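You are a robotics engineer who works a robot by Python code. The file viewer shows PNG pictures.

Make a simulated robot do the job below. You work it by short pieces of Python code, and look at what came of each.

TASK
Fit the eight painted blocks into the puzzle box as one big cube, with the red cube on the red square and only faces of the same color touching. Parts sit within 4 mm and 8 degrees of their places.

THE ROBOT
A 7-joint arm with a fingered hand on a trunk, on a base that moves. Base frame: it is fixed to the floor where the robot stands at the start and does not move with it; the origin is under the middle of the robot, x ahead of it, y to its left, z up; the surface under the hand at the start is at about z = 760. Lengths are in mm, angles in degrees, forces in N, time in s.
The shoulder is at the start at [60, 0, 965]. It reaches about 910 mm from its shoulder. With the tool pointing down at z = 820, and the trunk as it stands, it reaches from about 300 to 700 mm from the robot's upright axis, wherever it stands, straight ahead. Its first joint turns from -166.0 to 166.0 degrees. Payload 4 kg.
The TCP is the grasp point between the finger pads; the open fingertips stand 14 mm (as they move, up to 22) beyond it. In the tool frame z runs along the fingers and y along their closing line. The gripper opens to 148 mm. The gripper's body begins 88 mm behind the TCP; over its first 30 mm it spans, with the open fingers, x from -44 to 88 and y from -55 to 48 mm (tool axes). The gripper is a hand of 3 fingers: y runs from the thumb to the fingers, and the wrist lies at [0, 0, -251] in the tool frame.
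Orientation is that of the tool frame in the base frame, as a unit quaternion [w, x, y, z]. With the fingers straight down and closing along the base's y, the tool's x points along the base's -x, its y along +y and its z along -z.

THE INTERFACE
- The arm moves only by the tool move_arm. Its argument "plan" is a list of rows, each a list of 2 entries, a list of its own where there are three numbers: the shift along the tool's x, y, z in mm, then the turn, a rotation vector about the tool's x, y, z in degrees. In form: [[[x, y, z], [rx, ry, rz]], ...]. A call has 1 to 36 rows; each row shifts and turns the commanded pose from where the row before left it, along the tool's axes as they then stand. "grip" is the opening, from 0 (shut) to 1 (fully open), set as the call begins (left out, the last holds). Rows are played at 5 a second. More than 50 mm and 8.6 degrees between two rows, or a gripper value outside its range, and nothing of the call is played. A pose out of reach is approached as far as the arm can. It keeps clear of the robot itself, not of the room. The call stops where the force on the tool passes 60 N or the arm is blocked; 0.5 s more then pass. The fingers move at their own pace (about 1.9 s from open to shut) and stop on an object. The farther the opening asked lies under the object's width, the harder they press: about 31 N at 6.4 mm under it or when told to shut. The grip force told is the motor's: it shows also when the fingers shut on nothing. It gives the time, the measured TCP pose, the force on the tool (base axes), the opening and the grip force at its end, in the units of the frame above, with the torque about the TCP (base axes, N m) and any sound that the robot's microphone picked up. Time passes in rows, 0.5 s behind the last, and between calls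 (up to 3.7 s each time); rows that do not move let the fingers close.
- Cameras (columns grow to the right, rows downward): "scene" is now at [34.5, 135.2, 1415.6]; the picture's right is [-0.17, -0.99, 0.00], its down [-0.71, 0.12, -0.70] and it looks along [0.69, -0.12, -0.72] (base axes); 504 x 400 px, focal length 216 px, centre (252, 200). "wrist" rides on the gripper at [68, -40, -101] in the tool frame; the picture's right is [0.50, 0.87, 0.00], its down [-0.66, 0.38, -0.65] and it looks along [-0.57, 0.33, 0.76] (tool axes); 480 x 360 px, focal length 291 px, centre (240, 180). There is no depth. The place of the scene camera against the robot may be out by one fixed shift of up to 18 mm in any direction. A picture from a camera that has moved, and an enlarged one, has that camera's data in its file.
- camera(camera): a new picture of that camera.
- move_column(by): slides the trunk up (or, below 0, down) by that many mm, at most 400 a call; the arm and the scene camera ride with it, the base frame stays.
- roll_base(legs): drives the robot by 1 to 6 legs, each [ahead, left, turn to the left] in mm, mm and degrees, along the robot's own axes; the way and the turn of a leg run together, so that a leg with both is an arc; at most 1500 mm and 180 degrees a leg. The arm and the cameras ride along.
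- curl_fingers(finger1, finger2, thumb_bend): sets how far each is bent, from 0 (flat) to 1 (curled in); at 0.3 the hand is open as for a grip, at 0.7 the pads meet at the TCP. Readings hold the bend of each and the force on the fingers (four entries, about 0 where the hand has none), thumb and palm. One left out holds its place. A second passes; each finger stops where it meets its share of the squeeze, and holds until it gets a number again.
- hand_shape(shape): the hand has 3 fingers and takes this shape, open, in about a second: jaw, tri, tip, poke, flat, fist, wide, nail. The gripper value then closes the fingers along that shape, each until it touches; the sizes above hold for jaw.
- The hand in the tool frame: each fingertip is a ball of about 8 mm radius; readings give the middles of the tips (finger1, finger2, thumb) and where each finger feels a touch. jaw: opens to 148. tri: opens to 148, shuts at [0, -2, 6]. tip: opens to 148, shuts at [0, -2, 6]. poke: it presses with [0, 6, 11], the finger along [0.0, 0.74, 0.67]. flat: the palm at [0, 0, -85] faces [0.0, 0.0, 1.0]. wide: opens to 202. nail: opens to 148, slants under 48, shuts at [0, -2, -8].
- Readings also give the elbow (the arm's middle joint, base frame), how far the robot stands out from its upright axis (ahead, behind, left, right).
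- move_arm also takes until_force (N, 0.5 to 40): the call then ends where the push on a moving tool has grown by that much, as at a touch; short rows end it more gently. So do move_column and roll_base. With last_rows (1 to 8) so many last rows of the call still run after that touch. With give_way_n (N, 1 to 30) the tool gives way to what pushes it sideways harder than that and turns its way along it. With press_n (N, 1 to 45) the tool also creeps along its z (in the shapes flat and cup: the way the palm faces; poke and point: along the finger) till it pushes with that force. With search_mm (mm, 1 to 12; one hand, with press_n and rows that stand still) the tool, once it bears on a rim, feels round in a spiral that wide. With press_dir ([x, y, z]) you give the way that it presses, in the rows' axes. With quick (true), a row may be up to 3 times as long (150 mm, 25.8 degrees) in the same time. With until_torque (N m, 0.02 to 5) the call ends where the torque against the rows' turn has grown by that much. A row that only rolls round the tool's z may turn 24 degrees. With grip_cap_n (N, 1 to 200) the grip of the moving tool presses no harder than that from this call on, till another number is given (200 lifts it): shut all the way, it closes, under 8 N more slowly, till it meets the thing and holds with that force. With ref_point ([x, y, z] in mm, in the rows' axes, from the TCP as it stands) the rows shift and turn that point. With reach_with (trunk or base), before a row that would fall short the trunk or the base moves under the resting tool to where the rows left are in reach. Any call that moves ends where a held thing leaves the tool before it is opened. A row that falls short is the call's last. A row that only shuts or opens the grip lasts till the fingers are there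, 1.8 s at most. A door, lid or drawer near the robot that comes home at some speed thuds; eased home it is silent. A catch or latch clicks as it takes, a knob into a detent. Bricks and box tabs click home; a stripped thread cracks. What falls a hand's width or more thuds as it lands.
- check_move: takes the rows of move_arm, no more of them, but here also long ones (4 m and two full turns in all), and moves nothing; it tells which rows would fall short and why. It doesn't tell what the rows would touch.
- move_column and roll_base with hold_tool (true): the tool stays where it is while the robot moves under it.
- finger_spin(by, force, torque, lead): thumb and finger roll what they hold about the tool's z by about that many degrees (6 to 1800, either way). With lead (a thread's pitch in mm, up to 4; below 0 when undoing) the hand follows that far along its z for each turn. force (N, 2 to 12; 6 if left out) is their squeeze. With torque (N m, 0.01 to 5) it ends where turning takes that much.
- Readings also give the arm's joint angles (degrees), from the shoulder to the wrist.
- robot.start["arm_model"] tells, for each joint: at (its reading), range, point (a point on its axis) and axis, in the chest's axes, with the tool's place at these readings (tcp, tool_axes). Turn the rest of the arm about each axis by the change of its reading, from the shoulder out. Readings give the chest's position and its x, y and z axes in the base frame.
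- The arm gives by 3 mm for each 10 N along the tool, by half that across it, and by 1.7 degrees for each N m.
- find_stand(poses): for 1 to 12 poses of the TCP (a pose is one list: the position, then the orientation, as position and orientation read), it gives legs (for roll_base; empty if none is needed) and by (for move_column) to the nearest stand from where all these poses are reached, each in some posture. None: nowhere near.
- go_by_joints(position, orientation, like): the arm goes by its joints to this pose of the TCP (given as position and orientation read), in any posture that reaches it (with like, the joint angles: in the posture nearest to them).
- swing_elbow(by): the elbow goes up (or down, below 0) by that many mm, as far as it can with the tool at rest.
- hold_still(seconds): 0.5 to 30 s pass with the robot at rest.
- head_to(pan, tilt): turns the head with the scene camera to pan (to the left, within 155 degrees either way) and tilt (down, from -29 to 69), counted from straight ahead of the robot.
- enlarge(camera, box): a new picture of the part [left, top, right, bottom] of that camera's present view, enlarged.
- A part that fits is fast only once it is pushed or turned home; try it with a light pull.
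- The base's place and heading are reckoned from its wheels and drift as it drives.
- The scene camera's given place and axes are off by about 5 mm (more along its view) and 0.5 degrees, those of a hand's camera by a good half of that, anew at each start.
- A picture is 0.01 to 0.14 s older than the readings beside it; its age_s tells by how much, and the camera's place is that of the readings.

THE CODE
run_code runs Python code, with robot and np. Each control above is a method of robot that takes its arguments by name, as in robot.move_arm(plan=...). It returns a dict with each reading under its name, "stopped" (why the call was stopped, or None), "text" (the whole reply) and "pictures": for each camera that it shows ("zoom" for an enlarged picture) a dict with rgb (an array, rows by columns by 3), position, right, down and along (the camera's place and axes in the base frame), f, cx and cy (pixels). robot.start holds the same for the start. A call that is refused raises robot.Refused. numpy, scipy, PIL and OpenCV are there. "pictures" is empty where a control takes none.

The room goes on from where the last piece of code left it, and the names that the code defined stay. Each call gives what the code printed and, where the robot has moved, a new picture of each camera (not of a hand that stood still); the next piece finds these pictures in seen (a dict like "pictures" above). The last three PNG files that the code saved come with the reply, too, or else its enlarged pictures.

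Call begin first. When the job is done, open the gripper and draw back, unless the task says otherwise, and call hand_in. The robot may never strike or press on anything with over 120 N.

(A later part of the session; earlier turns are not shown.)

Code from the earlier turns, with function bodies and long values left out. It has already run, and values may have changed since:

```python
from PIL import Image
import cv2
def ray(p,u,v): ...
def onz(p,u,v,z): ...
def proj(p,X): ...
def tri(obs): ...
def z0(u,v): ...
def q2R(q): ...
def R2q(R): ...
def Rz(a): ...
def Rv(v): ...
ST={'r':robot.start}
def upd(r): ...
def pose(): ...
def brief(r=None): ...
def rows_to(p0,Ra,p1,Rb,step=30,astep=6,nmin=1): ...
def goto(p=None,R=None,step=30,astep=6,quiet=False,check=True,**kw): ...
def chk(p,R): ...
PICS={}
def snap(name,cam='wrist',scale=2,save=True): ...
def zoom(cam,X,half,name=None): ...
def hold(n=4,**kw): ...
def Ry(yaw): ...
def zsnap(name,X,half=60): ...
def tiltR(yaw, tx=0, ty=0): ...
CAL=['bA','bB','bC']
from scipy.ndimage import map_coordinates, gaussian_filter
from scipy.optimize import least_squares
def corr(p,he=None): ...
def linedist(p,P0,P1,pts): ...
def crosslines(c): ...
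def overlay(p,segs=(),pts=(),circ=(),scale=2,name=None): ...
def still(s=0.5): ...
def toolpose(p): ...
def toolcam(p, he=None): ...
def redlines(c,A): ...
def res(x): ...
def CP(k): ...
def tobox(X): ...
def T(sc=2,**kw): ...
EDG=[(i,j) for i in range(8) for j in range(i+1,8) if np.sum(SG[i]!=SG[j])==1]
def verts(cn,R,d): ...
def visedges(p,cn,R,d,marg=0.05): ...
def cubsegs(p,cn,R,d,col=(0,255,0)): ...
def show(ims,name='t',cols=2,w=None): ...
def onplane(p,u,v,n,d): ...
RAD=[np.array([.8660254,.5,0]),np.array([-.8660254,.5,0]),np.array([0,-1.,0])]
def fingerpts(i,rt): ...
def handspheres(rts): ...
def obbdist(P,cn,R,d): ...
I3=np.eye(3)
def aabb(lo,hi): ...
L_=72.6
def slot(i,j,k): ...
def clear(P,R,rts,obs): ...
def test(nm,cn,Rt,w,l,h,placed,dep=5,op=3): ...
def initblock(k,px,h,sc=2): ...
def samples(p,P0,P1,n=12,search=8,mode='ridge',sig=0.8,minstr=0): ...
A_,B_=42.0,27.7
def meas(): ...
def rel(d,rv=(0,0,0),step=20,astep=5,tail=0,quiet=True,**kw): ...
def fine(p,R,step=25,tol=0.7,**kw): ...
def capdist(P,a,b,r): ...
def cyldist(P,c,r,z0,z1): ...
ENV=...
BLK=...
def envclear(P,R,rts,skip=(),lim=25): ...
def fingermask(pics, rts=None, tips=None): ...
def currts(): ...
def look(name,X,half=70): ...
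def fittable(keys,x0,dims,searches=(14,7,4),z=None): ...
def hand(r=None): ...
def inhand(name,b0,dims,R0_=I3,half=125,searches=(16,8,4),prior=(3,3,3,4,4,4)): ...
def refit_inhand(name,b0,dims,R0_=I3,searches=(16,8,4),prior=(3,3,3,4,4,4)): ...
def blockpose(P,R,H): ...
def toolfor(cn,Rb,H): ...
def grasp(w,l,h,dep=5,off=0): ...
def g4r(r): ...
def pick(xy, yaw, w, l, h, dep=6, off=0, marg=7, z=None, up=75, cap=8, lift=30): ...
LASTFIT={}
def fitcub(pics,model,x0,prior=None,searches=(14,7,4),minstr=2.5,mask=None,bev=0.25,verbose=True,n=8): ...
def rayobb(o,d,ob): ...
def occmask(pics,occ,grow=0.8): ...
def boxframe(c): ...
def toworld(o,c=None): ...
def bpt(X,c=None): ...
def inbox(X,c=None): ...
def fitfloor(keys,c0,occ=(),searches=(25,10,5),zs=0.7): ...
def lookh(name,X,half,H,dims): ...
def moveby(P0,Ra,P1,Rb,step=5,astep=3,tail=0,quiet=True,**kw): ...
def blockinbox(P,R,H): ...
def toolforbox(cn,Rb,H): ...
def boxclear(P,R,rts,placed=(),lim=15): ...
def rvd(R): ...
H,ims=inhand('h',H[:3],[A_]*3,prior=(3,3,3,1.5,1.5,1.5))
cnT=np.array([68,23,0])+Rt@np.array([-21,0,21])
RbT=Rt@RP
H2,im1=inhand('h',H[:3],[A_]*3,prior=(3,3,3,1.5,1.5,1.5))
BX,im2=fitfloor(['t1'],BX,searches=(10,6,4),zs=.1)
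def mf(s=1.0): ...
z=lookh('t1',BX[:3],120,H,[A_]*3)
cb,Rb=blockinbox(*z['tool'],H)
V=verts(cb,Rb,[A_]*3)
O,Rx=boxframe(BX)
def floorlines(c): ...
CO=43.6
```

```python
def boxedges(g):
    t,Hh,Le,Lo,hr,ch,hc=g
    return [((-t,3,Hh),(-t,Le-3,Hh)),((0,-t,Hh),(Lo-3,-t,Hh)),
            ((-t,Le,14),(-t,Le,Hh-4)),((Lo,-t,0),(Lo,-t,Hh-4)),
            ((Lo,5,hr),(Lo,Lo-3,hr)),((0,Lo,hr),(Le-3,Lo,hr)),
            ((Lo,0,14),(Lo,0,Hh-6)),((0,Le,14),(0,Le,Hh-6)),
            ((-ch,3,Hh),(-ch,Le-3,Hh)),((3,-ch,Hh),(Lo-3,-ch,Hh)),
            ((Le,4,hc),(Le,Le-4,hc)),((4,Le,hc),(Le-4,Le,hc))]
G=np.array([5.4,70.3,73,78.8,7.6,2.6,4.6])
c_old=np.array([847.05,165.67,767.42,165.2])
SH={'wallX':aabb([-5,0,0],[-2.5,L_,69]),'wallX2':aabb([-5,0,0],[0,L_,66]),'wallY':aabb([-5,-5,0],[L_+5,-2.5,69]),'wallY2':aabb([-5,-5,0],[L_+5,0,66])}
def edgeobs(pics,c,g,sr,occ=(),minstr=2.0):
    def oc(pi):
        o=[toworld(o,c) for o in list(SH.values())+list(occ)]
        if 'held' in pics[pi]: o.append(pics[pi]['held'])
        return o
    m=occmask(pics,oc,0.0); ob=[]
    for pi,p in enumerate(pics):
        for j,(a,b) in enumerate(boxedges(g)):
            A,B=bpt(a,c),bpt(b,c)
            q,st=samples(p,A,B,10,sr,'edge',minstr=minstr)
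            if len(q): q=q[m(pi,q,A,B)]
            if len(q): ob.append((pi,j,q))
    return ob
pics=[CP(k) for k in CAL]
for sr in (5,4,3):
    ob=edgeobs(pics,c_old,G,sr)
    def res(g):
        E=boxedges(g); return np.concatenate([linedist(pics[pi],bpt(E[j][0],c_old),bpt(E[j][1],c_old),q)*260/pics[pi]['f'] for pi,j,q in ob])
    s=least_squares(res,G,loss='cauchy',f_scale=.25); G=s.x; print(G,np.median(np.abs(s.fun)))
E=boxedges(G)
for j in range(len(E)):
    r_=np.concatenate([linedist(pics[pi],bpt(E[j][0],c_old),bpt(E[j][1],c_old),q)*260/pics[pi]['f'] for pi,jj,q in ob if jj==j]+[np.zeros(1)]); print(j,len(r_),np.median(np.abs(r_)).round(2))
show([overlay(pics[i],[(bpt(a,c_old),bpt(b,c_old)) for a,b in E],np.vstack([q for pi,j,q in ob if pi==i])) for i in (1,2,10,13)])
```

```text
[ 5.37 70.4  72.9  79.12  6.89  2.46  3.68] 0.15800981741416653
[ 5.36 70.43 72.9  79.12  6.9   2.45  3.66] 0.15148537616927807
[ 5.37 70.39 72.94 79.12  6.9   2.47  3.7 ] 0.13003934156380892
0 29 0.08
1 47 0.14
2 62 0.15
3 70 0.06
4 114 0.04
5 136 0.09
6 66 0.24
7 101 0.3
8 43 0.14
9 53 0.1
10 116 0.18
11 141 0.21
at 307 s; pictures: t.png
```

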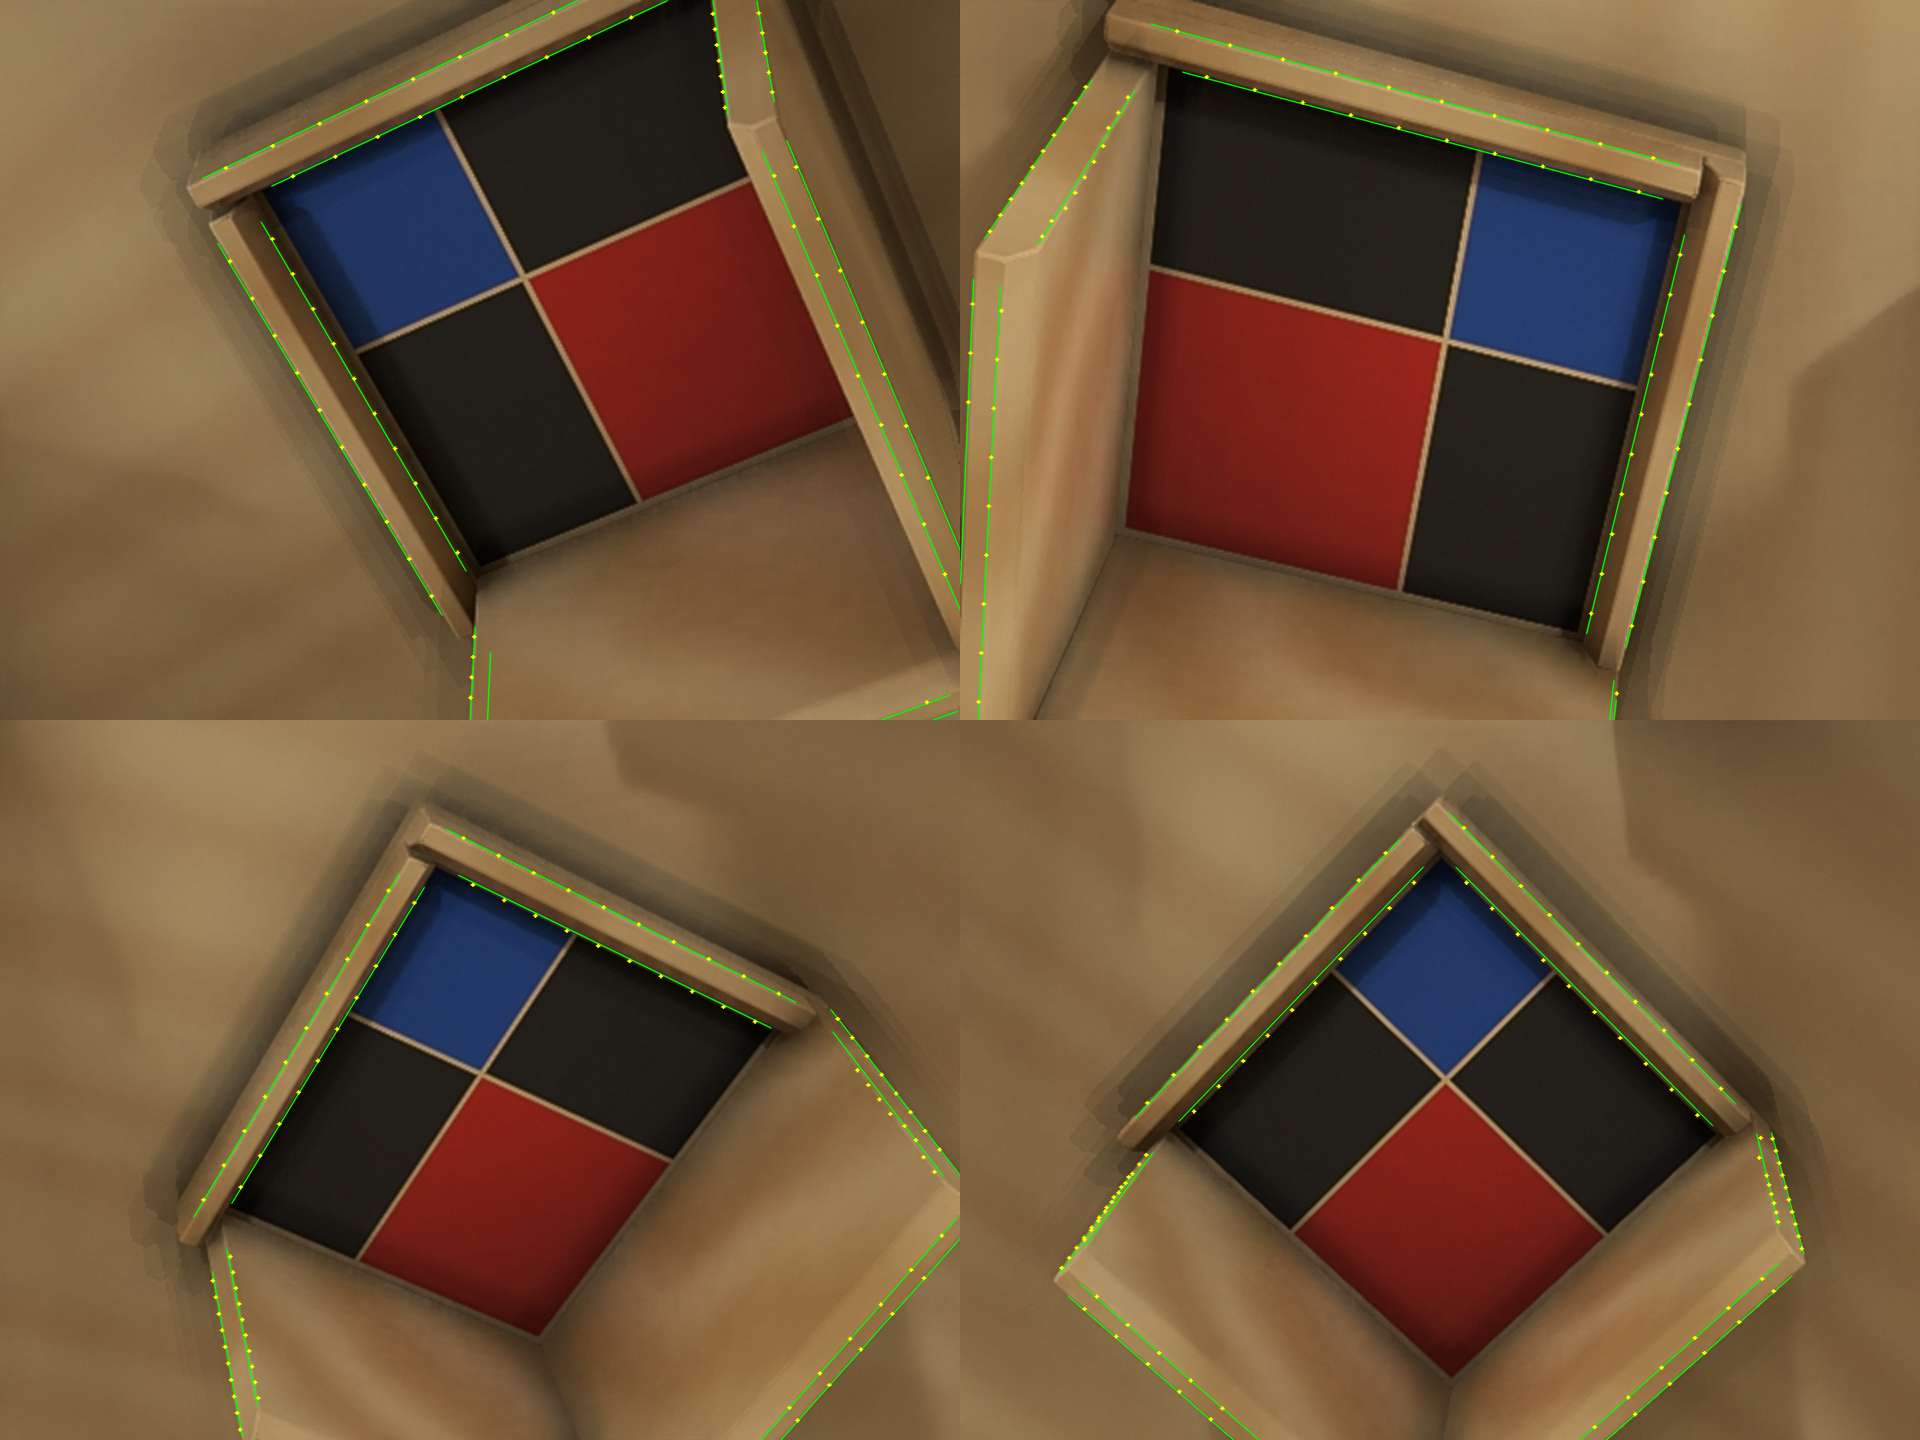

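```python
G=G.copy(); G[0]=(G[0]+CO)*1.0045-CO; G[2]=(G[2]-CO)*1.0045+CO; G[3]=(G[3]-CO)*1.0045+CO; G[1]*=1.0045; print(G)
L_=73.2; B_=27.8
BOXP={'wallX':aabb([-6,0,0],[0,L_,69.5]),'wallY':aabb([-6,-6,0],[L_+6,0,69.5]),'rimU':aabb([L_,0,0],[L_+6,L_+6,7]),'rimV':aabb([-6,L_,0],[L_,L_+6,7]),'floor':aabb([-6,-6,-6],[L_+6,L_+6,0])}
def slot(i,j,k):
    lo=[1+(A_+.5)*i,1+(A_+.5)*j,A_*k]; d=[B_ if i else A_,B_ if j else A_,B_ if k else A_]
    return aabb(lo,np.add(lo,d))
NOM={'red':slot(0,0,0),'rba':slot(1,0,0),'rbb':slot(0,1,0),'bbs':slot(1,1,0),'rbt':slot(0,0,1),'bba':slot(1,0,1),'bbb':slot(0,1,1),'blue':slot(1,1,1)}
SL={}   # blocks now in the box, box frame
def fitbox(key,c0,searches=(12,6,3.5),zs=1.0,usefloor=True,verbose=True):
    pics=[CP(key)]; p=pics[0]; c=np.array(c0,float); c00=c.copy(); c00[2]=766.2; occ=list(SL.values())
    for sr in searches:
        ob=[(('e',j),q) for pi,j,q in edgeobs(pics,c,G,min(sr,12),occ)]
        if usefloor:
            def oc(pi):
                o=[toworld(BOXP[k],c) for k in ('wallX','wallY','rimU','rimV')]+[toworld(o,c) for o in occ]
                if 'held' in p: o.append(p['held'])
                return o
            m=occmask(pics,oc,0.6)
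            for j,(A,B,md) in enumerate(floorlines(c)):
                if md=='edge' and sr>10: continue
                q,st=samples(p,A,B,8,sr,md,minstr=35 if md=='ridge' else 5)
                if len(q): q=q[m(0,q,A,B)]
                if len(q): ob.append((('f',j),q))
        E=boxedges(G); wE=[1,1,.7,1,1,1,.3,.3,.6,.6,.4,.4]
        def res(x):
            Ls=floorlines(x); sc=np.linalg.norm(x[:3]-p['position'])/p['f']; r=[]
            for (t,j),q in ob:
                r.append(linedist(p,*Ls[j][:2],q)*sc*(1.5 if j<4 else .5) if t=='f' else linedist(p,bpt(E[j][0],x),bpt(E[j][1],x),q)*sc*wE[j])
            return np.concatenate(r+[[(x[2]-c00[2])/zs*.6],(x-c00)*.01])
        s=least_squares(res,c,loss='cauchy',f_scale=.8 if sr>8 else .25); c=s.x
    LASTFIT.update(n=len(s.fun),inl=(np.abs(s.fun)<.4).mean())
    if verbose: print('box',c,'n',len(s.fun),'med',np.median(np.abs(s.fun)).round(2),'inl',LASTFIT['inl'].round(2))
    return c,np.vstack([q for _,q in ob]+[np.zeros((0,2))])
def yawof(R): return np.degrees(np.arctan2(R[1,0],R[0,0]))
def fitin(key,name,searches=(14,7,4),free_z=False):
    p=CP(key); cn,R,d=SL[name]
    def model(x): return toworld((np.array([x[0],x[1],x[3] if free_z else cn[2]]),Rz(x[2]),d))
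    occ=[toworld(o) for k,o in SL.items() if k!=name]+[toworld(BOXP[k]) for k in ('wallX','wallY','rimU','rimV')]+([p['held']] if 'held' in p else [])
    x0=[cn[0],cn[1],yawof(R)]+([cn[2]] if free_z else [])
    x,ims=fitcub([p],model,x0,prior=[8,8,10]+([4] if free_z else []),bev=.35,mask=occmask([p],occ,0.1),searches=searches,verbose=False,n=10)
    o=(np.array([x[0],x[1],x[3] if free_z else cn[2]]),Rz(x[2]),d); V=verts(*o)
    print(name,'u %.1f..%.1f v %.1f..%.1f yaw %.1f z %.1f'%(x[0]-d[0]/2,x[0]+d[0]/2,x[1]-d[1]/2,x[1]+d[1]/2,x[2],o[0][2]-d[2]/2),'n',LASTFIT['n'],'inl',round(LASTFIT['inl'],2))
    return o
def drawall(key,pts=()):
    p=CP(key); segs=[(bpt(a),bpt(b),(0,255,255)) for a,b in boxedges(G)[:6]]
    occ={k:toworld(o) for k,o in SL.items()}
    for k,o in occ.items():
        for A,B,col in cubsegs(p,*o):
            M=(A+B)/2; d=M-p['position']; D=np.linalg.norm(d)
            if all(rayobb(p['position'],d/D,oo)>D-3 for kk,oo in occ.items() if kk!=k): segs.append((A,B,col))
    if 'held' in p: segs+=cubsegs(p,*p['held'],col=(255,0,255))
    return overlay(p,segs,pts)
def survey(key,names=(),searches=(12,6,3.5),bs=(14,7,4),**kw):
    global BX
    BX,q=fitbox(key,BX,searches,**kw)
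    for n in names: SL[n]=fitin(key,n,bs)
    return drawall(key,q)
SL['red']=(np.array([45.7,24.8,21]),I3,np.array([A_]*3))
show([survey('t1',['red'])])
```

```text
[ 5.59 70.71 73.07 79.28  6.9   2.47  3.7 ]
box [846.44 163.09 766.25 165.04] n 127 med 0.13 inl 0.88
red u 25.5..67.5 v 3.0..45.0 yaw -0.4 z 0.0 n 49 inl 0.9
at 307 s; pictures: t.png
```

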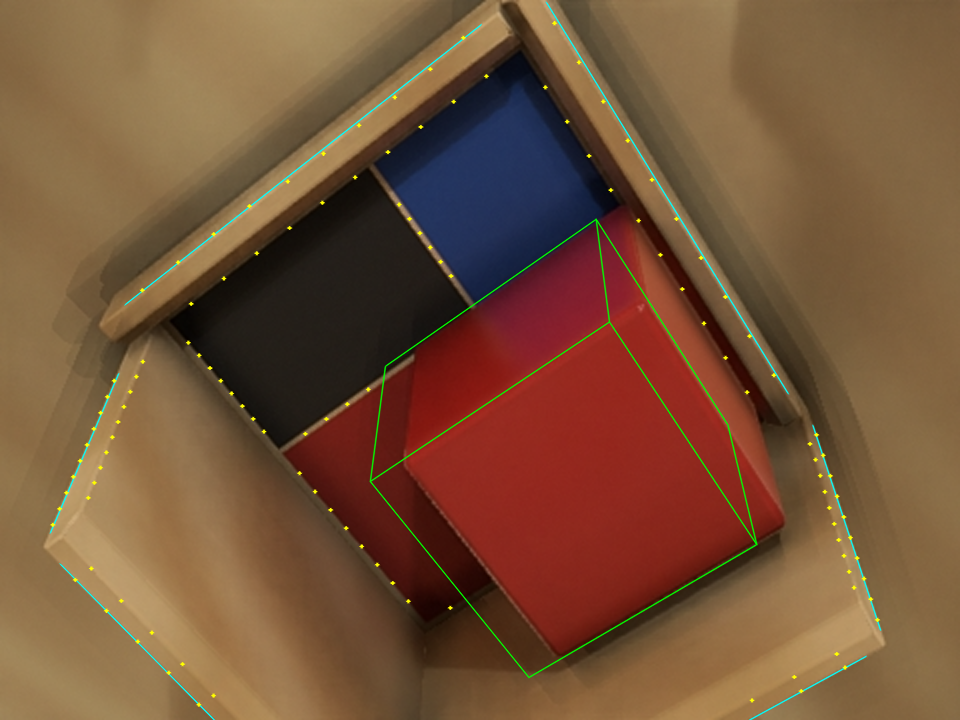

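```python
def gradimg(p,sig=1.6):
    l=np.log(p['rgb'].astype(float)+25); f=np.stack([l[...,1]*.7,1.5*(l[...,0]-l[...,1]),1.5*(l[...,2]-l[...,1])],-1)*100
    return gaussian_filter(f,(sig,sig,0),order=(0,1,0)),gaussian_filter(f,(sig,sig,0),order=(1,0,0))
def coarse(p,segs,shifts,mask=None,cap=8):
    # segs: list of (A,B,w); shifts: list of (dP,dR,centre)
    gx,gy=gradimg(p); X=[];Tn=[];Wt=[]
    for A,B,w in segs:
        f=np.linspace(.08,.92,14); pts3=A+(B-A)*f[:,None]; q=proj(p,pts3)
        ok=mask(0,q,A,B) if mask else np.ones(len(q),bool)
        X.append(pts3[ok]); Tn.append(np.tile((B-A)/np.linalg.norm(B-A),(ok.sum(),1))); Wt.append(np.full(ok.sum(),w))
    X=np.vstack(X);Tn=np.vstack(Tn);Wt=np.concatenate(Wt); sc=[]
    for dP,dR,cn in shifts:
        Y=(X-cn)@dR.T+cn+dP; q=proj(p,Y); t=proj(p,Y+Tn@dR.T)-q; t/=np.linalg.norm(t,axis=1)[:,None]
        g=np.stack([map_coordinates(gx[...,k],[q[:,1]-.5,q[:,0]-.5],order=1)*-t[:,1]+map_coordinates(gy[...,k],[q[:,1]-.5,q[:,0]-.5],order=1)*t[:,0] for k in range(3)],-1)
        sc.append((np.minimum(np.linalg.norm(g,axis=1),cap)*Wt).sum()/Wt.sum())
    return int(np.argmax(sc)),max(sc)
def fitin(key,name,searches=(5,4),free_z=False,rng=6):
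    p=CP(key); cn,R,d=SL[name]; O,Rx=boxframe(BX)
    occ=[toworld(o) for k,o in SL.items() if k!=name]+[toworld(BOXP[k]) for k in ('wallX','wallY','rimU','rimV')]+([p['held']] if 'held' in p else [])
    mask=occmask([p],occ,0.1); yw=yawof(R); cn0=cn.copy()
    if rng:
        w=toworld(SL[name]); V=verts(w[0],w[1],np.array(d)-.7)
        segs=[(V[EDG[e][0]],V[EDG[e][1]],1 if sil else .7) for e,sil in visedges(p,*w)]
        gr=[(a,b,y) for a in np.arange(-rng,rng+.1,.75) for b in np.arange(-rng,rng+.1,.75) for y in (-4,-2,0,2,4)]
        i,s_=coarse(p,segs,[(Rx@np.array([a,b,0]),Rz(y),w[0]) for a,b,y in gr],mask)
        cn=cn+[gr[i][0],gr[i][1],0]; yw+=gr[i][2]
    def model(x): return toworld((np.array([x[0],x[1],x[3] if free_z else cn[2]]),Rz(x[2]),d))
    x0=[cn[0],cn[1],yw]+([cn[2]] if free_z else [])
    x,ims=fitcub([p],model,x0,prior=[4,4,6]+([4] if free_z else []),bev=.35,mask=mask,searches=searches,verbose=False,n=10)
    o=(np.array([x[0],x[1],x[3] if free_z else cn[2]]),Rz(x[2]),d)
    print(name,'u %.1f..%.1f v %.1f..%.1f yaw %.1f z %.1f'%(x[0]-d[0]/2,x[0]+d[0]/2,x[1]-d[1]/2,x[1]+d[1]/2,x[2],o[0][2]-d[2]/2),'n',LASTFIT['n'],'inl',round(LASTFIT['inl'],2))
    return o
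def coarsebox(key,c,rng=10):
    p=CP(key); occ=[toworld(o,c) for o in list(SH.values())+list(SL.values())]+([p['held']] if 'held' in p else [])
    segs=[(bpt(a,c),bpt(b,c),1) for a,b in boxedges(G)[:6]+boxedges(G)[10:]]
    for k,o in SL.items():
        w=toworld(o,c); V=verts(w[0],w[1],np.array(w[2])-.7); segs+=[(V[EDG[e][0]],V[EDG[e][1]],.7) for e,sil in visedges(p,*w)]
    gr=[(a,b,y) for a in np.arange(-rng,rng+.1,.8) for b in np.arange(-rng,rng+.1,.8) for y in (-1,0,1)]
    i,s_=coarse(p,segs,[(np.array([a,b,0]),Rz(y),c[:3]) for a,b,y in gr],occmask([p],occ,0),cap=4)
    return c+[gr[i][0],gr[i][1],0,gr[i][2]]
def survey(key,names=(),rng=6,brng=0,searches=(6,4,3.5),**kw):
    global BX
    if brng: BX=coarsebox(key,BX,brng)
    BX,q=fitbox(key,BX,searches,**kw)
    for n in names: SL[n]=fitin(key,n,rng=rng)
    return drawall(key,q)
show([survey('t1',['red'])])
```

```text
box [846.43 163.09 766.27 165.03] n 128 med 0.13 inl 0.89
red u 31.3..73.3 v 3.0..45.0 yaw -0.4 z 0.0 n 84 inl 0.89
at 307 s; pictures: t.png
```

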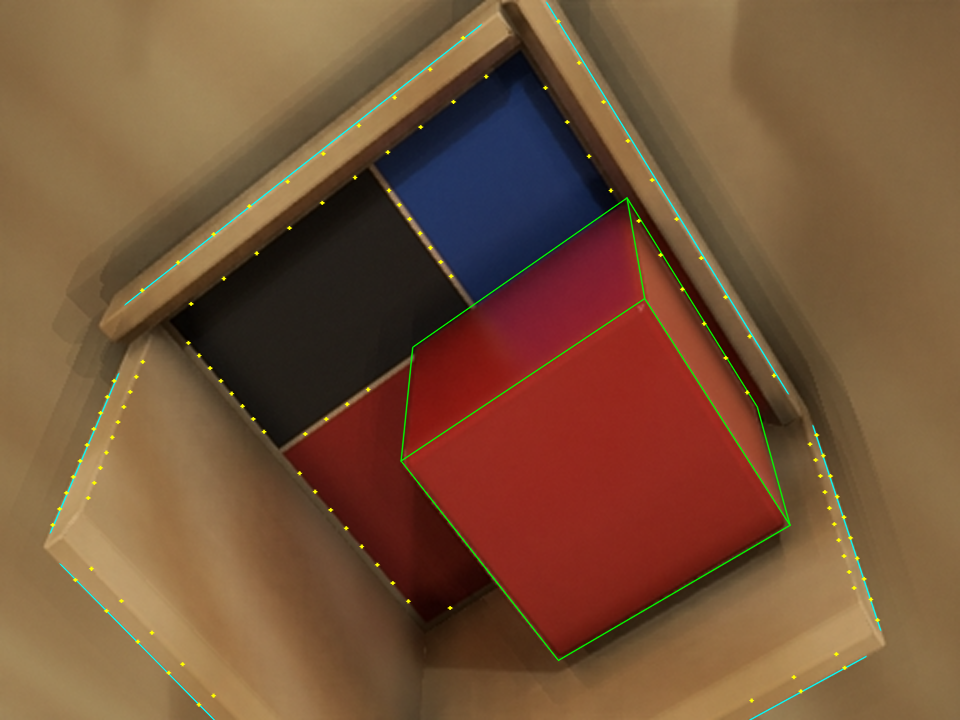

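```python
goto([815,160,980],Ry(-104.8))
FB={}
for bb in (0.3,0.2,0.1,0.0):
    r=upd(robot.curl_fingers(finger1=bb,finger2=bb,thumb_bend=0.62)); still(.7); hand(); FB[bb]=snap('fb%d'%(bb*10),save=False)['rgb']
show([cv2.resize(i,None,fx=2,fy=2) for i in FB.values()])
```

```text
t 311.7 stop None p [818.3, 161.8, 978.9] y [ 0.97 -0.25 -0.  ] z [-0.01 -0.01 -1.  ] F [-0.2, -0.2, -0.3] gap 116.3 gf 0.0 J [-17.3, 46.3, -0.7, 69.8, 0.5, 64.2, 30.8]
tips [[65.2, 37.4, 7.2], [-63.6, 37.0, 7.5], [0.5, -22.7, 6.3]] r [75.2 73.6 22.7] bend [0.34, 0.34, 0.62] ff [0.1, 0.0, 0.0, 0.0, 0.0, 0.0] gf 0.0 gap 73.9
tips [[81.0, 46.3, -0.6], [-80.5, 47.0, 1.7], [-1.0, -19.1, 4.5]] r [93.3 93.2 19.1] bend [0.2, 0.21, 0.62] ff [0.1, 0.1, 0.0, 0.0, 0.1, 0.0] gf 0.2 gap 89.7
tips [[91.1, 51.9, -5.8], [-90.2, 51.4, -6.8], [-0.8, -16.6, 0.6]] r [104.8 103.8  16.6] bend [0.1, 0.1, 0.63] ff [0.0, 0.0, 0.0, 0.0, 0.0, 0.1] gf 0.0 gap 99.2
tips [[99.0, 56.1, -14.3], [-96.4, 56.3, -13.0], [-0.8, -17.1, -1.0]] r [113.8 111.6  17.1] bend [0.01, 0.03, 0.63] ff [0.0, 0.0, 0.1, 0.1, 0.2, 0.0] gf 0.1 gap 107.4
at 320 s; pictures: scene, wrist, t.png
```

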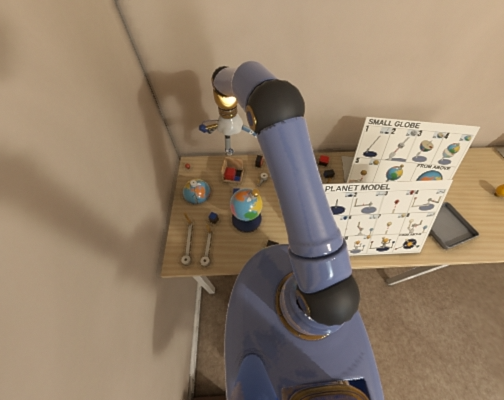

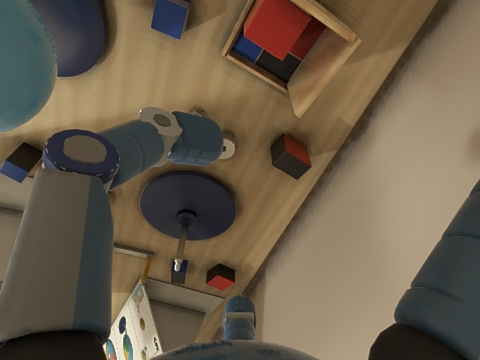

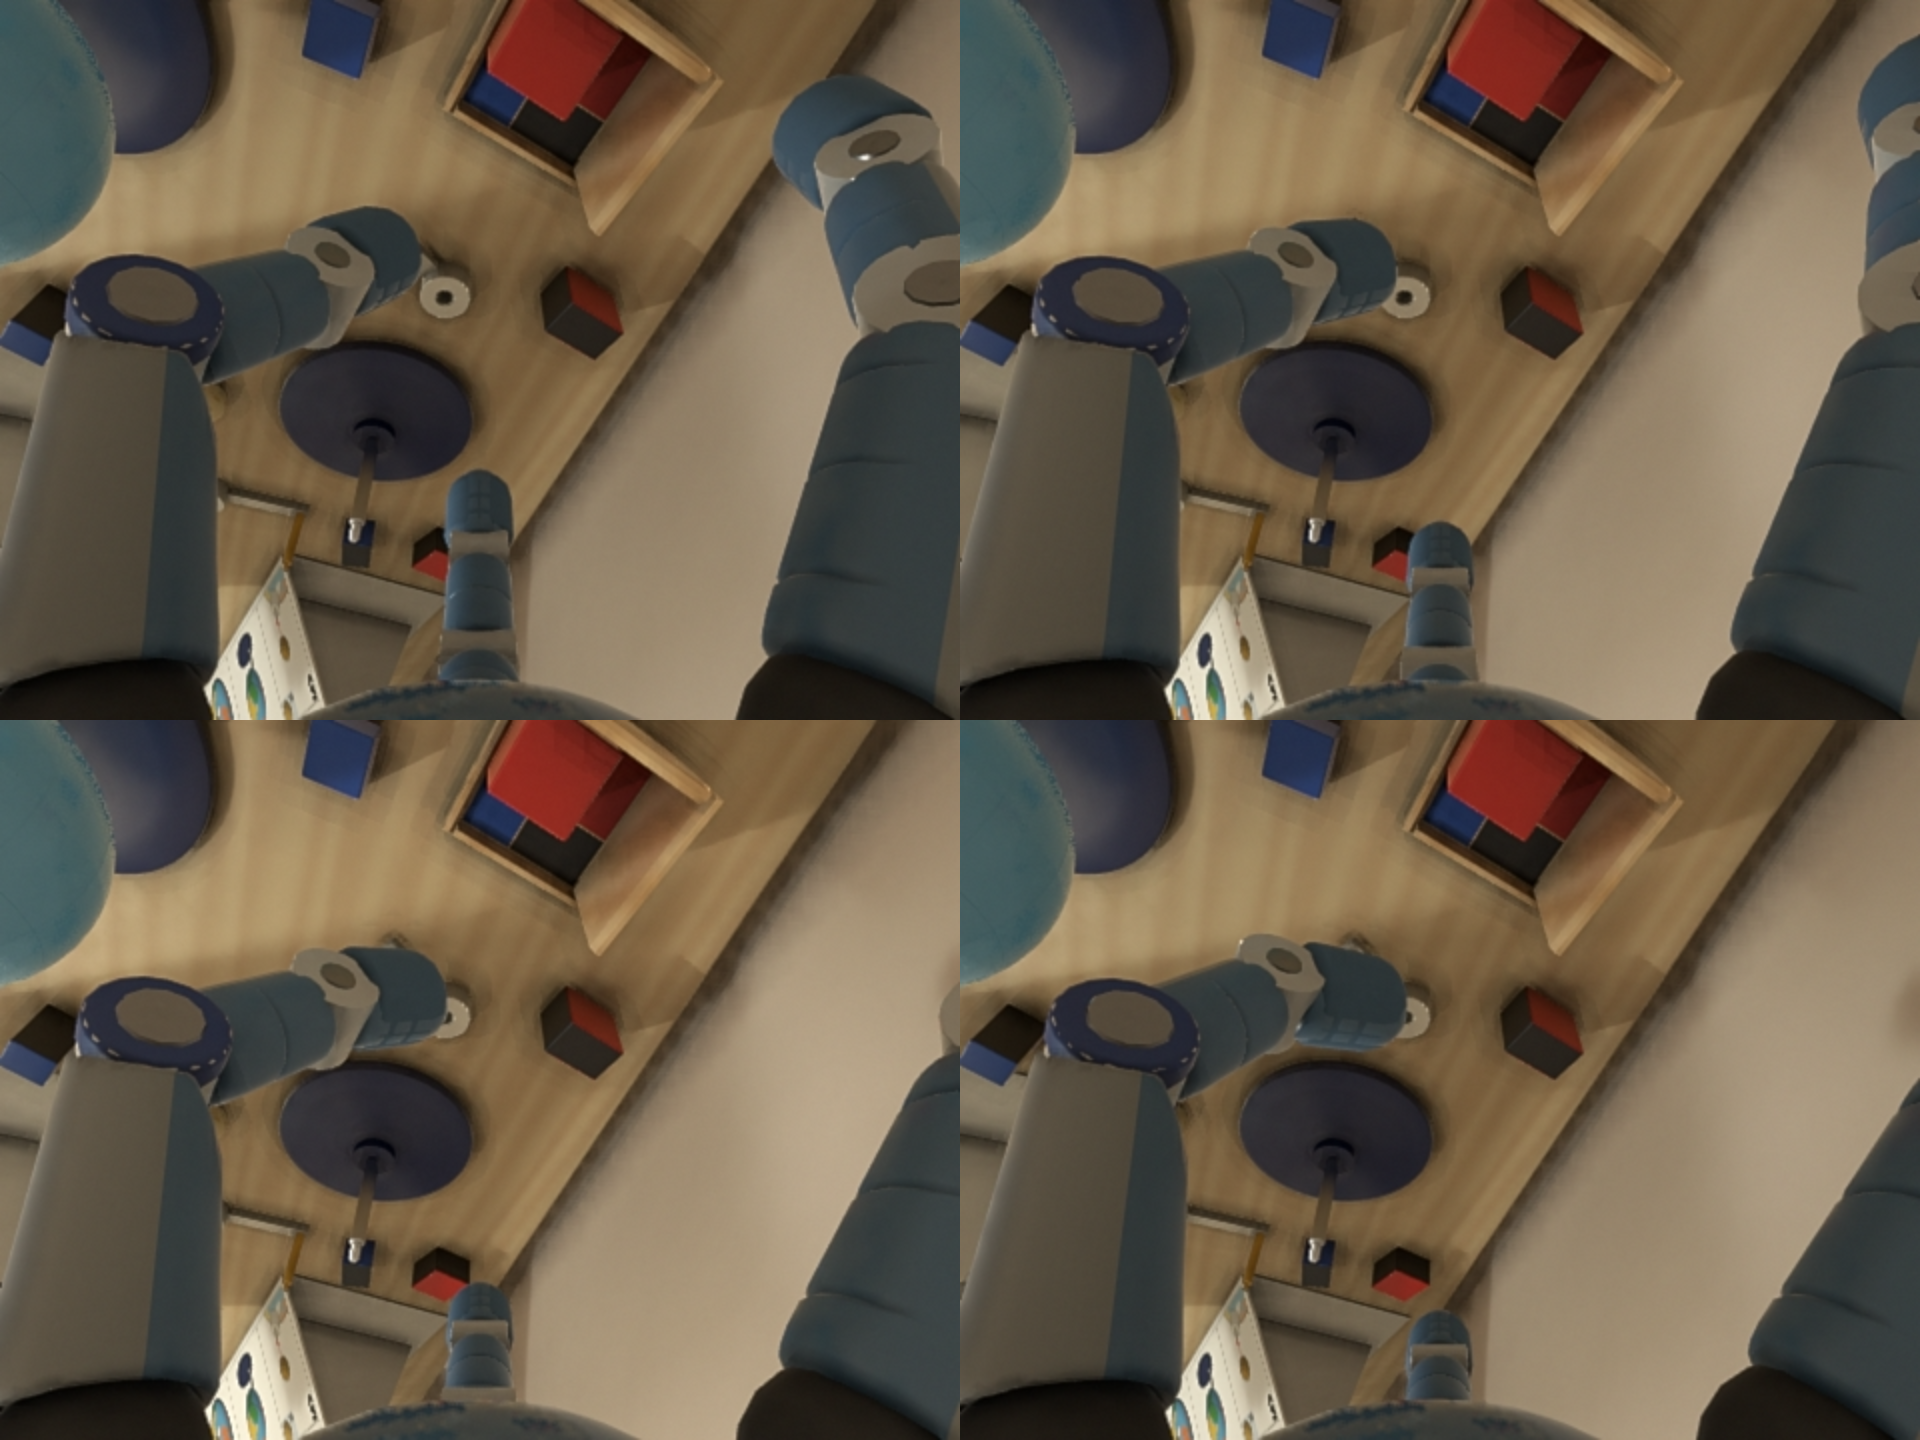

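```python
def fingerpts(i,rt):
    xs=[6,26.5,45,82,93,104,113]
    tz=np.interp(rt,xs,[6,6,6,6,.5,-6,-14])
    if i<2: dip=(np.interp(rt,xs,[22,42.3,56,77.3,86,93,99]),np.interp(rt,xs,[-9,-10.4,-13,-16,-20.5,-26,-31])); kn=(np.interp(rt,xs,[37.3,53.4,61,65.4,69,72,74]),np.interp(rt,xs,[-40,-42.5,-46,-48.5,-51,-54,-56]))
    else: dip=(np.interp(rt,xs,[18.8,36.5,52,78,86,93,99]),np.interp(rt,xs,[-14.7,-14.2,-15,-16.7,-20.5,-26,-31])); kn=(np.interp(rt,xs,[41.7,55.4,62,65.5,69,72,74]),np.interp(rt,xs,[-39.7,-43,-46,-48,-51,-54,-56]))
    ez=np.array([0,0,1.])
    return [RAD[i]*r+ez*z for r,z in [(rt,tz),dip,kn,(34,-88)]]
BLK['blue']=(np.array([745,172,774.]),Rz(0),[B_*1.3,B_*1.3,B_])
ENV['hub3']=lambda P:capdist(P,[832,42,770],[775,72,770],18)
ENV['pin3']=lambda P:capdist(P,[775,72,770],[775,72,805],5)
def pushsearch(t0,t1,skip=(),fingers=(0,1,2),top=6,yaws=range(-180,100,15),tilts=(0,10,20),rp=22):
    # t0,t1: start and end of the tip's middle, box frame
    O,Rx=boxframe(BX); out=[]; dirp=(np.array(t1,float)-t0); dirp/=np.linalg.norm(dirp)
    for i in fingers:
        rts=[110]*3; rts[i]=rp; tip=fingerpts(i,rp)[0]
        for yaw in yaws:
            for tl in tilts:
                R=Ry(yaw); inward=-(R@RAD[i])
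                if inward@(Rx@dirp)<0.7: continue
                R=Rv(np.cross(inward,[0,0,1])*tl)@R
                w=99;wn=''
                for t in (t0,t1):
                    P=bpt(t)-R@tip
                    d=boxclear(P,R,rts,[k for k in SL if k not in skip],99); d.pop('floor',0); 
                    d={k:v for k,v in d.items() if not(v[1]==i and k not in('wallX','wallY'))}
                    d.update(envclear(P,R,rts,lim=99,skip=('table',)))
                    k=min(d,key=lambda k:d[k][0])
                    if d[k][0]<w: w=d[k][0]; wn=(k,d[k][1])
                out.append((w,i,yaw,tl,wn))
    out.sort(key=lambda a:-a[0])
    for i in fingers: print([o for o in out if o[1]==i][:top])
pushsearch([86,24,24],[49,23,24],skip=('red',))
pushsearch([22,58,24],[22,49,24],skip=('red',))
```

```text
[(13.0, 0, 30, 20, ('wallX', 2)), (12.5, 0, 15, 20, ('wallY', 0)), (12.0, 0, 15, 10, ('wallY', 0)), (5.8, 0, 30, 10, ('wallX', 2)), (4.5, 0, 0, 0, ('wallY', 0)), (3.5, 0, 0, 20, ('wallY', 0))]
[(2.9, 1, -180, 20, ('wallX', 0)), (-0.7, 1, -180, 10, ('wallX', 0)), (-4.1, 1, -180, 0, ('wallX', 0))]
[(13.0, 2, -90, 20, ('wallX', 1)), (12.5, 2, -105, 20, ('wallY', 2)), (12.1, 2, -105, 10, ('wallY', 2)), (5.8, 2, -90, 10, ('wallX', 1)), (3.9, 2, -120, 0, ('wallY', 2)), (3.6, 2, -120, 20, ('wallY', 2))]
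[(5.9, 0, 60, 20, ('wall', 2)), (0.4, 0, 60, 10, ('wall', 2)), (-3.2, 0, 60, 0, ('wall', 2)), (-3.2, 0, 75, 20, ('wall', 2)), (-4.6, 0, 90, 20, ('wall', 2)), (-7.8, 0, 75, 10, ('wall', 2))]
[(5.9, 1, -180, 20, ('wall', 0)), (4.7, 1, -120, 20, ('wallX', 1)), (4.2, 1, -120, 10, ('wallX', 1)), (3.7, 1, -120, 0, ('wallX', 1)), (1.9, 1, -135, 20, ('wall', 0)), (0.4, 1, -180, 10, ('wall', 0))]
[(5.9, 2, -60, 20, ('wall', 1)), (4.6, 2, 0, 20, ('wallX', 2)), (4.3, 2, 0, 10, ('wallX', 2)), (3.8, 2, 0, 0, ('wallX', 2)), (1.9, 2, -15, 20, ('wall', 1)), (0.4, 2, -60, 10, ('wall', 1))]
at 320 s; pictures: none, as the robot has not moved
```

```python
def pushR(i,yaw,tl):
    R=Ry(yaw); inward=-(R@RAD[i]); return Rv(np.cross(inward,[0,0,1])*tl)@R
def tipT(i,n=3):
    a=[np.array(ST['r']['fingertips'][i])]
    return np.mean(a,0)
def seebox(names=(),half=115,X=None,key='t1',**kw):
    z=look(key,bpt([36,36,25]) if X is None else bpt(X),half); im=survey(key,names,**kw); return z,im
def tipbox(z,i): P,R=z['tool']; return inbox(P+R@tipT(i))
def tipto(z,i,t,R=None,step=3,force=3,**kw):
    P0,Ra=z['tool']; R=Ra if R is None else R
    return moveby(P0,Ra,bpt(t)-R@tipT(i),R,step=step,until_force=force,**kw)
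upd(robot.curl_fingers(finger1=0.04,finger2=0.04,thumb_bend=0.58)); still(1); hand()
RPu=pushR(2,-104.9,10)
P=bpt([90,24,95])-RPu@tipT(2); print(envclear(P,RPu,currts()),envclear(P-[0,0,70],RPu,currts()))
fine(P,RPu,step=15,tol=2)
z,im1=seebox(['red'],rng=3,brng=3); print(tipbox(z,2))
tipto(z,2,[88,24,25],RPu,step=5)
z,im2=seebox(['red'],rng=3,brng=2); print(tipbox(z,2)); show([im1,im2])
```

```text
tips [[96.2, 54.5, -12.0], [-96.2, 55.9, -11.3], [-0.3, -23.2, -6.0]] r [110.6 111.3  23.2] bend [0.04, 0.04, 0.58] ff [0.0, 0.1, 0.0, 0.0, 0.1, 0.0] gf 0.0 gap 108.7
{} {'table': (11.4, 2), 'blue': (21.3, 2)}
fine err [ 0.2   0.9  -0.98] [0.24 0.01 0.16] J [-24.7, 54.6, -5.1, 78.2, -3.2, 39.4, 39.0]
box [846.68 161.67 765.5  165.1 ] n 105 med 0.08 inl 0.86
red u 30.8..72.8 v 3.4..45.4 yaw -2.0 z 0.0 n 35 inl 0.94
[87.77 23.09 99.86]
box [846.86 161.46 766.35 165.  ] n 54 med 0.04 inl 0.93
red u 30.7..72.7 v 3.4..45.4 yaw -0.9 z 0.0 n 38 inl 1.0
[90.22 21.34 27.82]
at 332 s; pictures: scene, wrist, t.png
```

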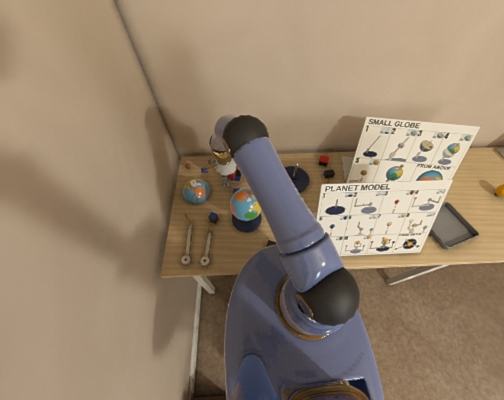

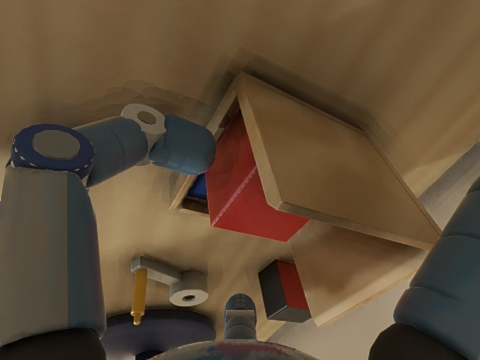

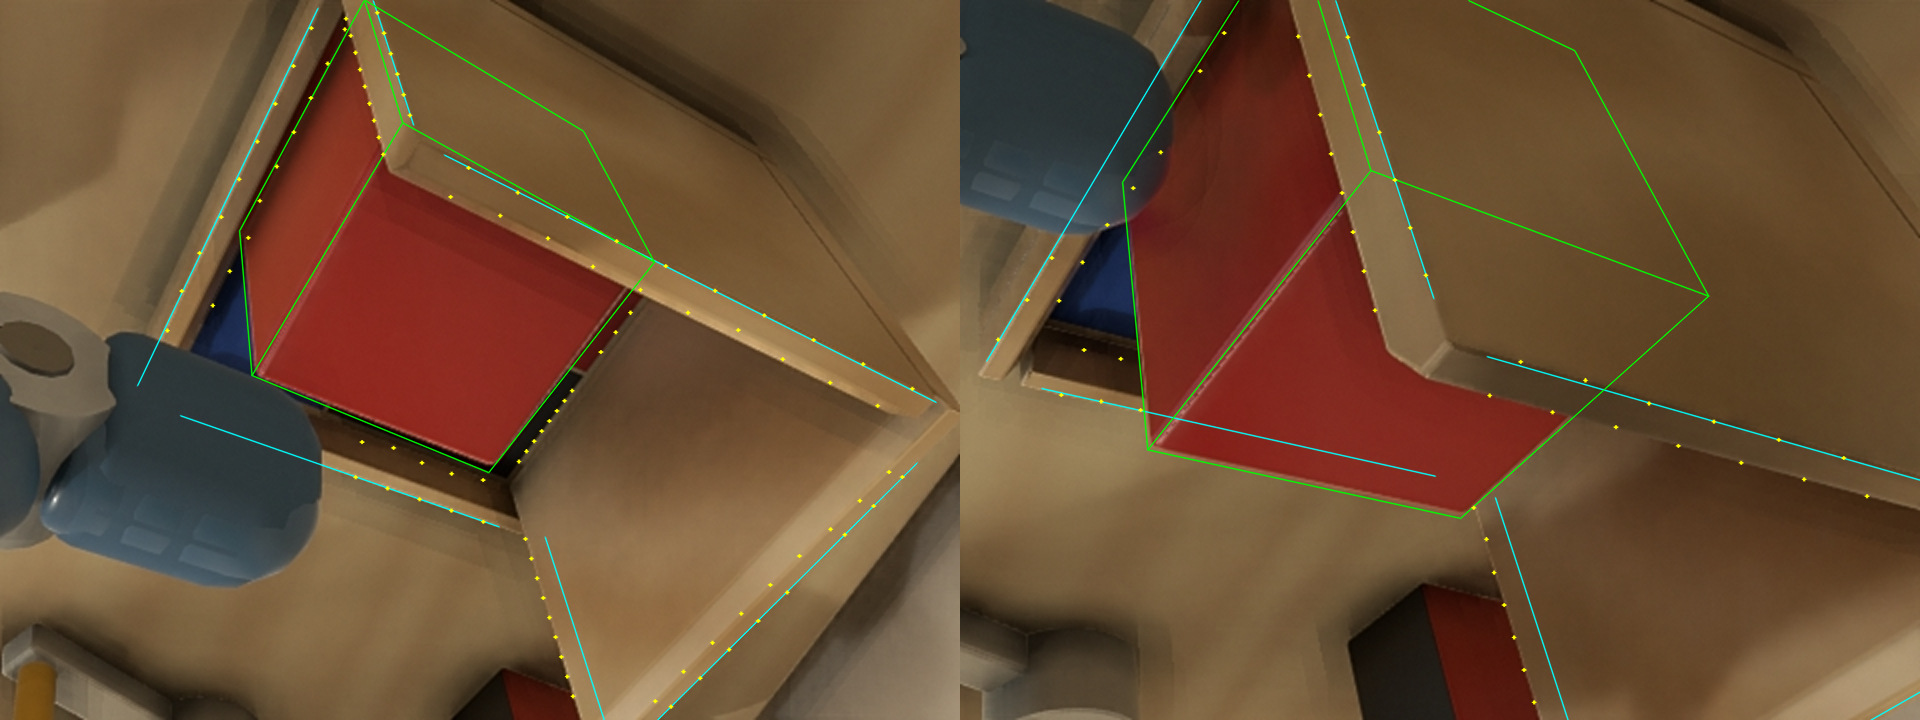

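```python
hand()
tipto(z,2,[82,24.4,27],step=3)
z=look('t1',bpt([36,36,25]),115); BX,_=fitbox('t1',BX,(6,4,3.5)); t=tipbox(z,2); print(t)
tipto(z,2,[66,24,27],step=1.5)
SL['red']=(SL['red'][0]+[-14,0,0],*SL['red'][1:])
z,im1=seebox(['red'],rng=5,brng=2); t=tipbox(z,2); print(t,ST['r']['force']); hand(); show([im1])
```

```text
tips [[96.2, 54.5, -12.0], [-96.2, 55.9, -11.3], [-0.6, -20.4, -9.7]] r [110.6 111.3  20.4] bend [0.04, 0.04, 0.58] ff [0.1, 0.1, 0.0, 0.1, 0.0, 0.0] gf 0.0 gap 106.8
box [846.85 162.64 766.02 165.1 ] n 40 med 0.05 inl 0.95
[79.58 25.66 26.95]
box [846.65 163.37 766.96 164.94] n 39 med 0.06 inl 0.95
red u 15.9..57.9 v 2.3..44.3 yaw 1.4 z 0.0 n 26 inl 1.0
[65.86 24.41 24.99] [-0.8, 0.6, 0.0]
tips [[96.2, 54.5, -12.0], [-96.2, 55.9, -11.3], [0.2, -19.2, -9.5]] r [110.6 111.3  19.2] bend [0.04, 0.04, 0.58] ff [0.0, 0.0, 0.0, 0.0, 0.1, 0.0] gf 0.5 gap 106.3
at 336 s; pictures: scene, wrist, t.png
```

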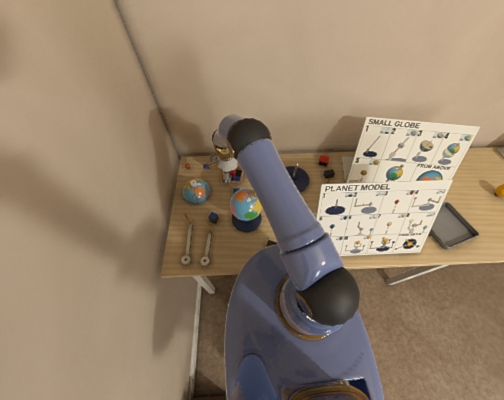

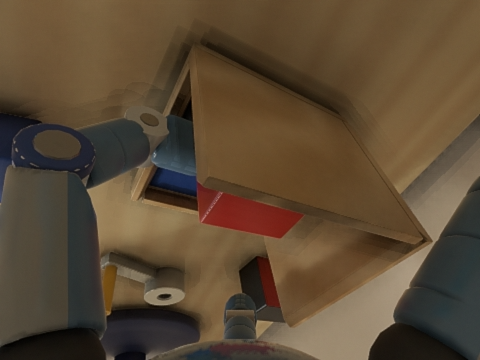

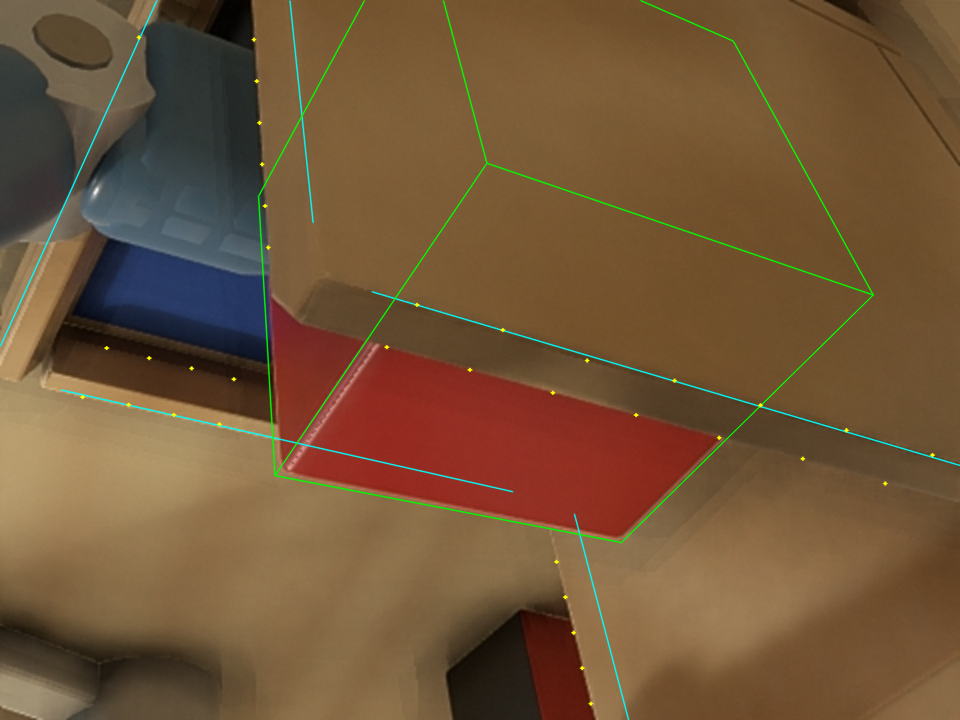

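```python
O,Rx=boxframe(BX)
rel(Rx@np.array([-10,-1.2,0]),step=1.5,until_force=3)
SL['red']=(SL['red'][0]+[-10,-1,0],*SL['red'][1:])
z,im1=seebox(['red'],rng=3,brng=2,half=135); t=tipbox(z,2); print(t,ST['r']['force'])
du=SL['red'][0][0]-21-0.7
rel(Rx@np.array([-du,-.5,0]),step=1,until_force=3)
SL['red']=(SL['red'][0]+[-du,0,0],*SL['red'][1:])
z,im2=seebox(['red'],rng=2,brng=2,half=135); t=tipbox(z,2); print(t,mf()); show([im1,im2])
```

```text
box [845.87 162.56 767.16 165.46] n 54 med 0.13 inl 0.89
red u 5.0..47.0 v 1.9..43.9 yaw 0.1 z 0.0 n 24 inl 1.0
[55.48 22.06 25.35] [0.2, 0.9, 0.2]
box [845.39 163.14 767.03 165.12] n 50 med 0.12 inl 0.94
red u 0.6..42.6 v 2.1..44.1 yaw 1.5 z 0.0 n 24 inl 1.0
[50.25 22.58 24.93] [-0.36  0.03 -0.04]
at 342 s; pictures: scene, wrist, t.png
```

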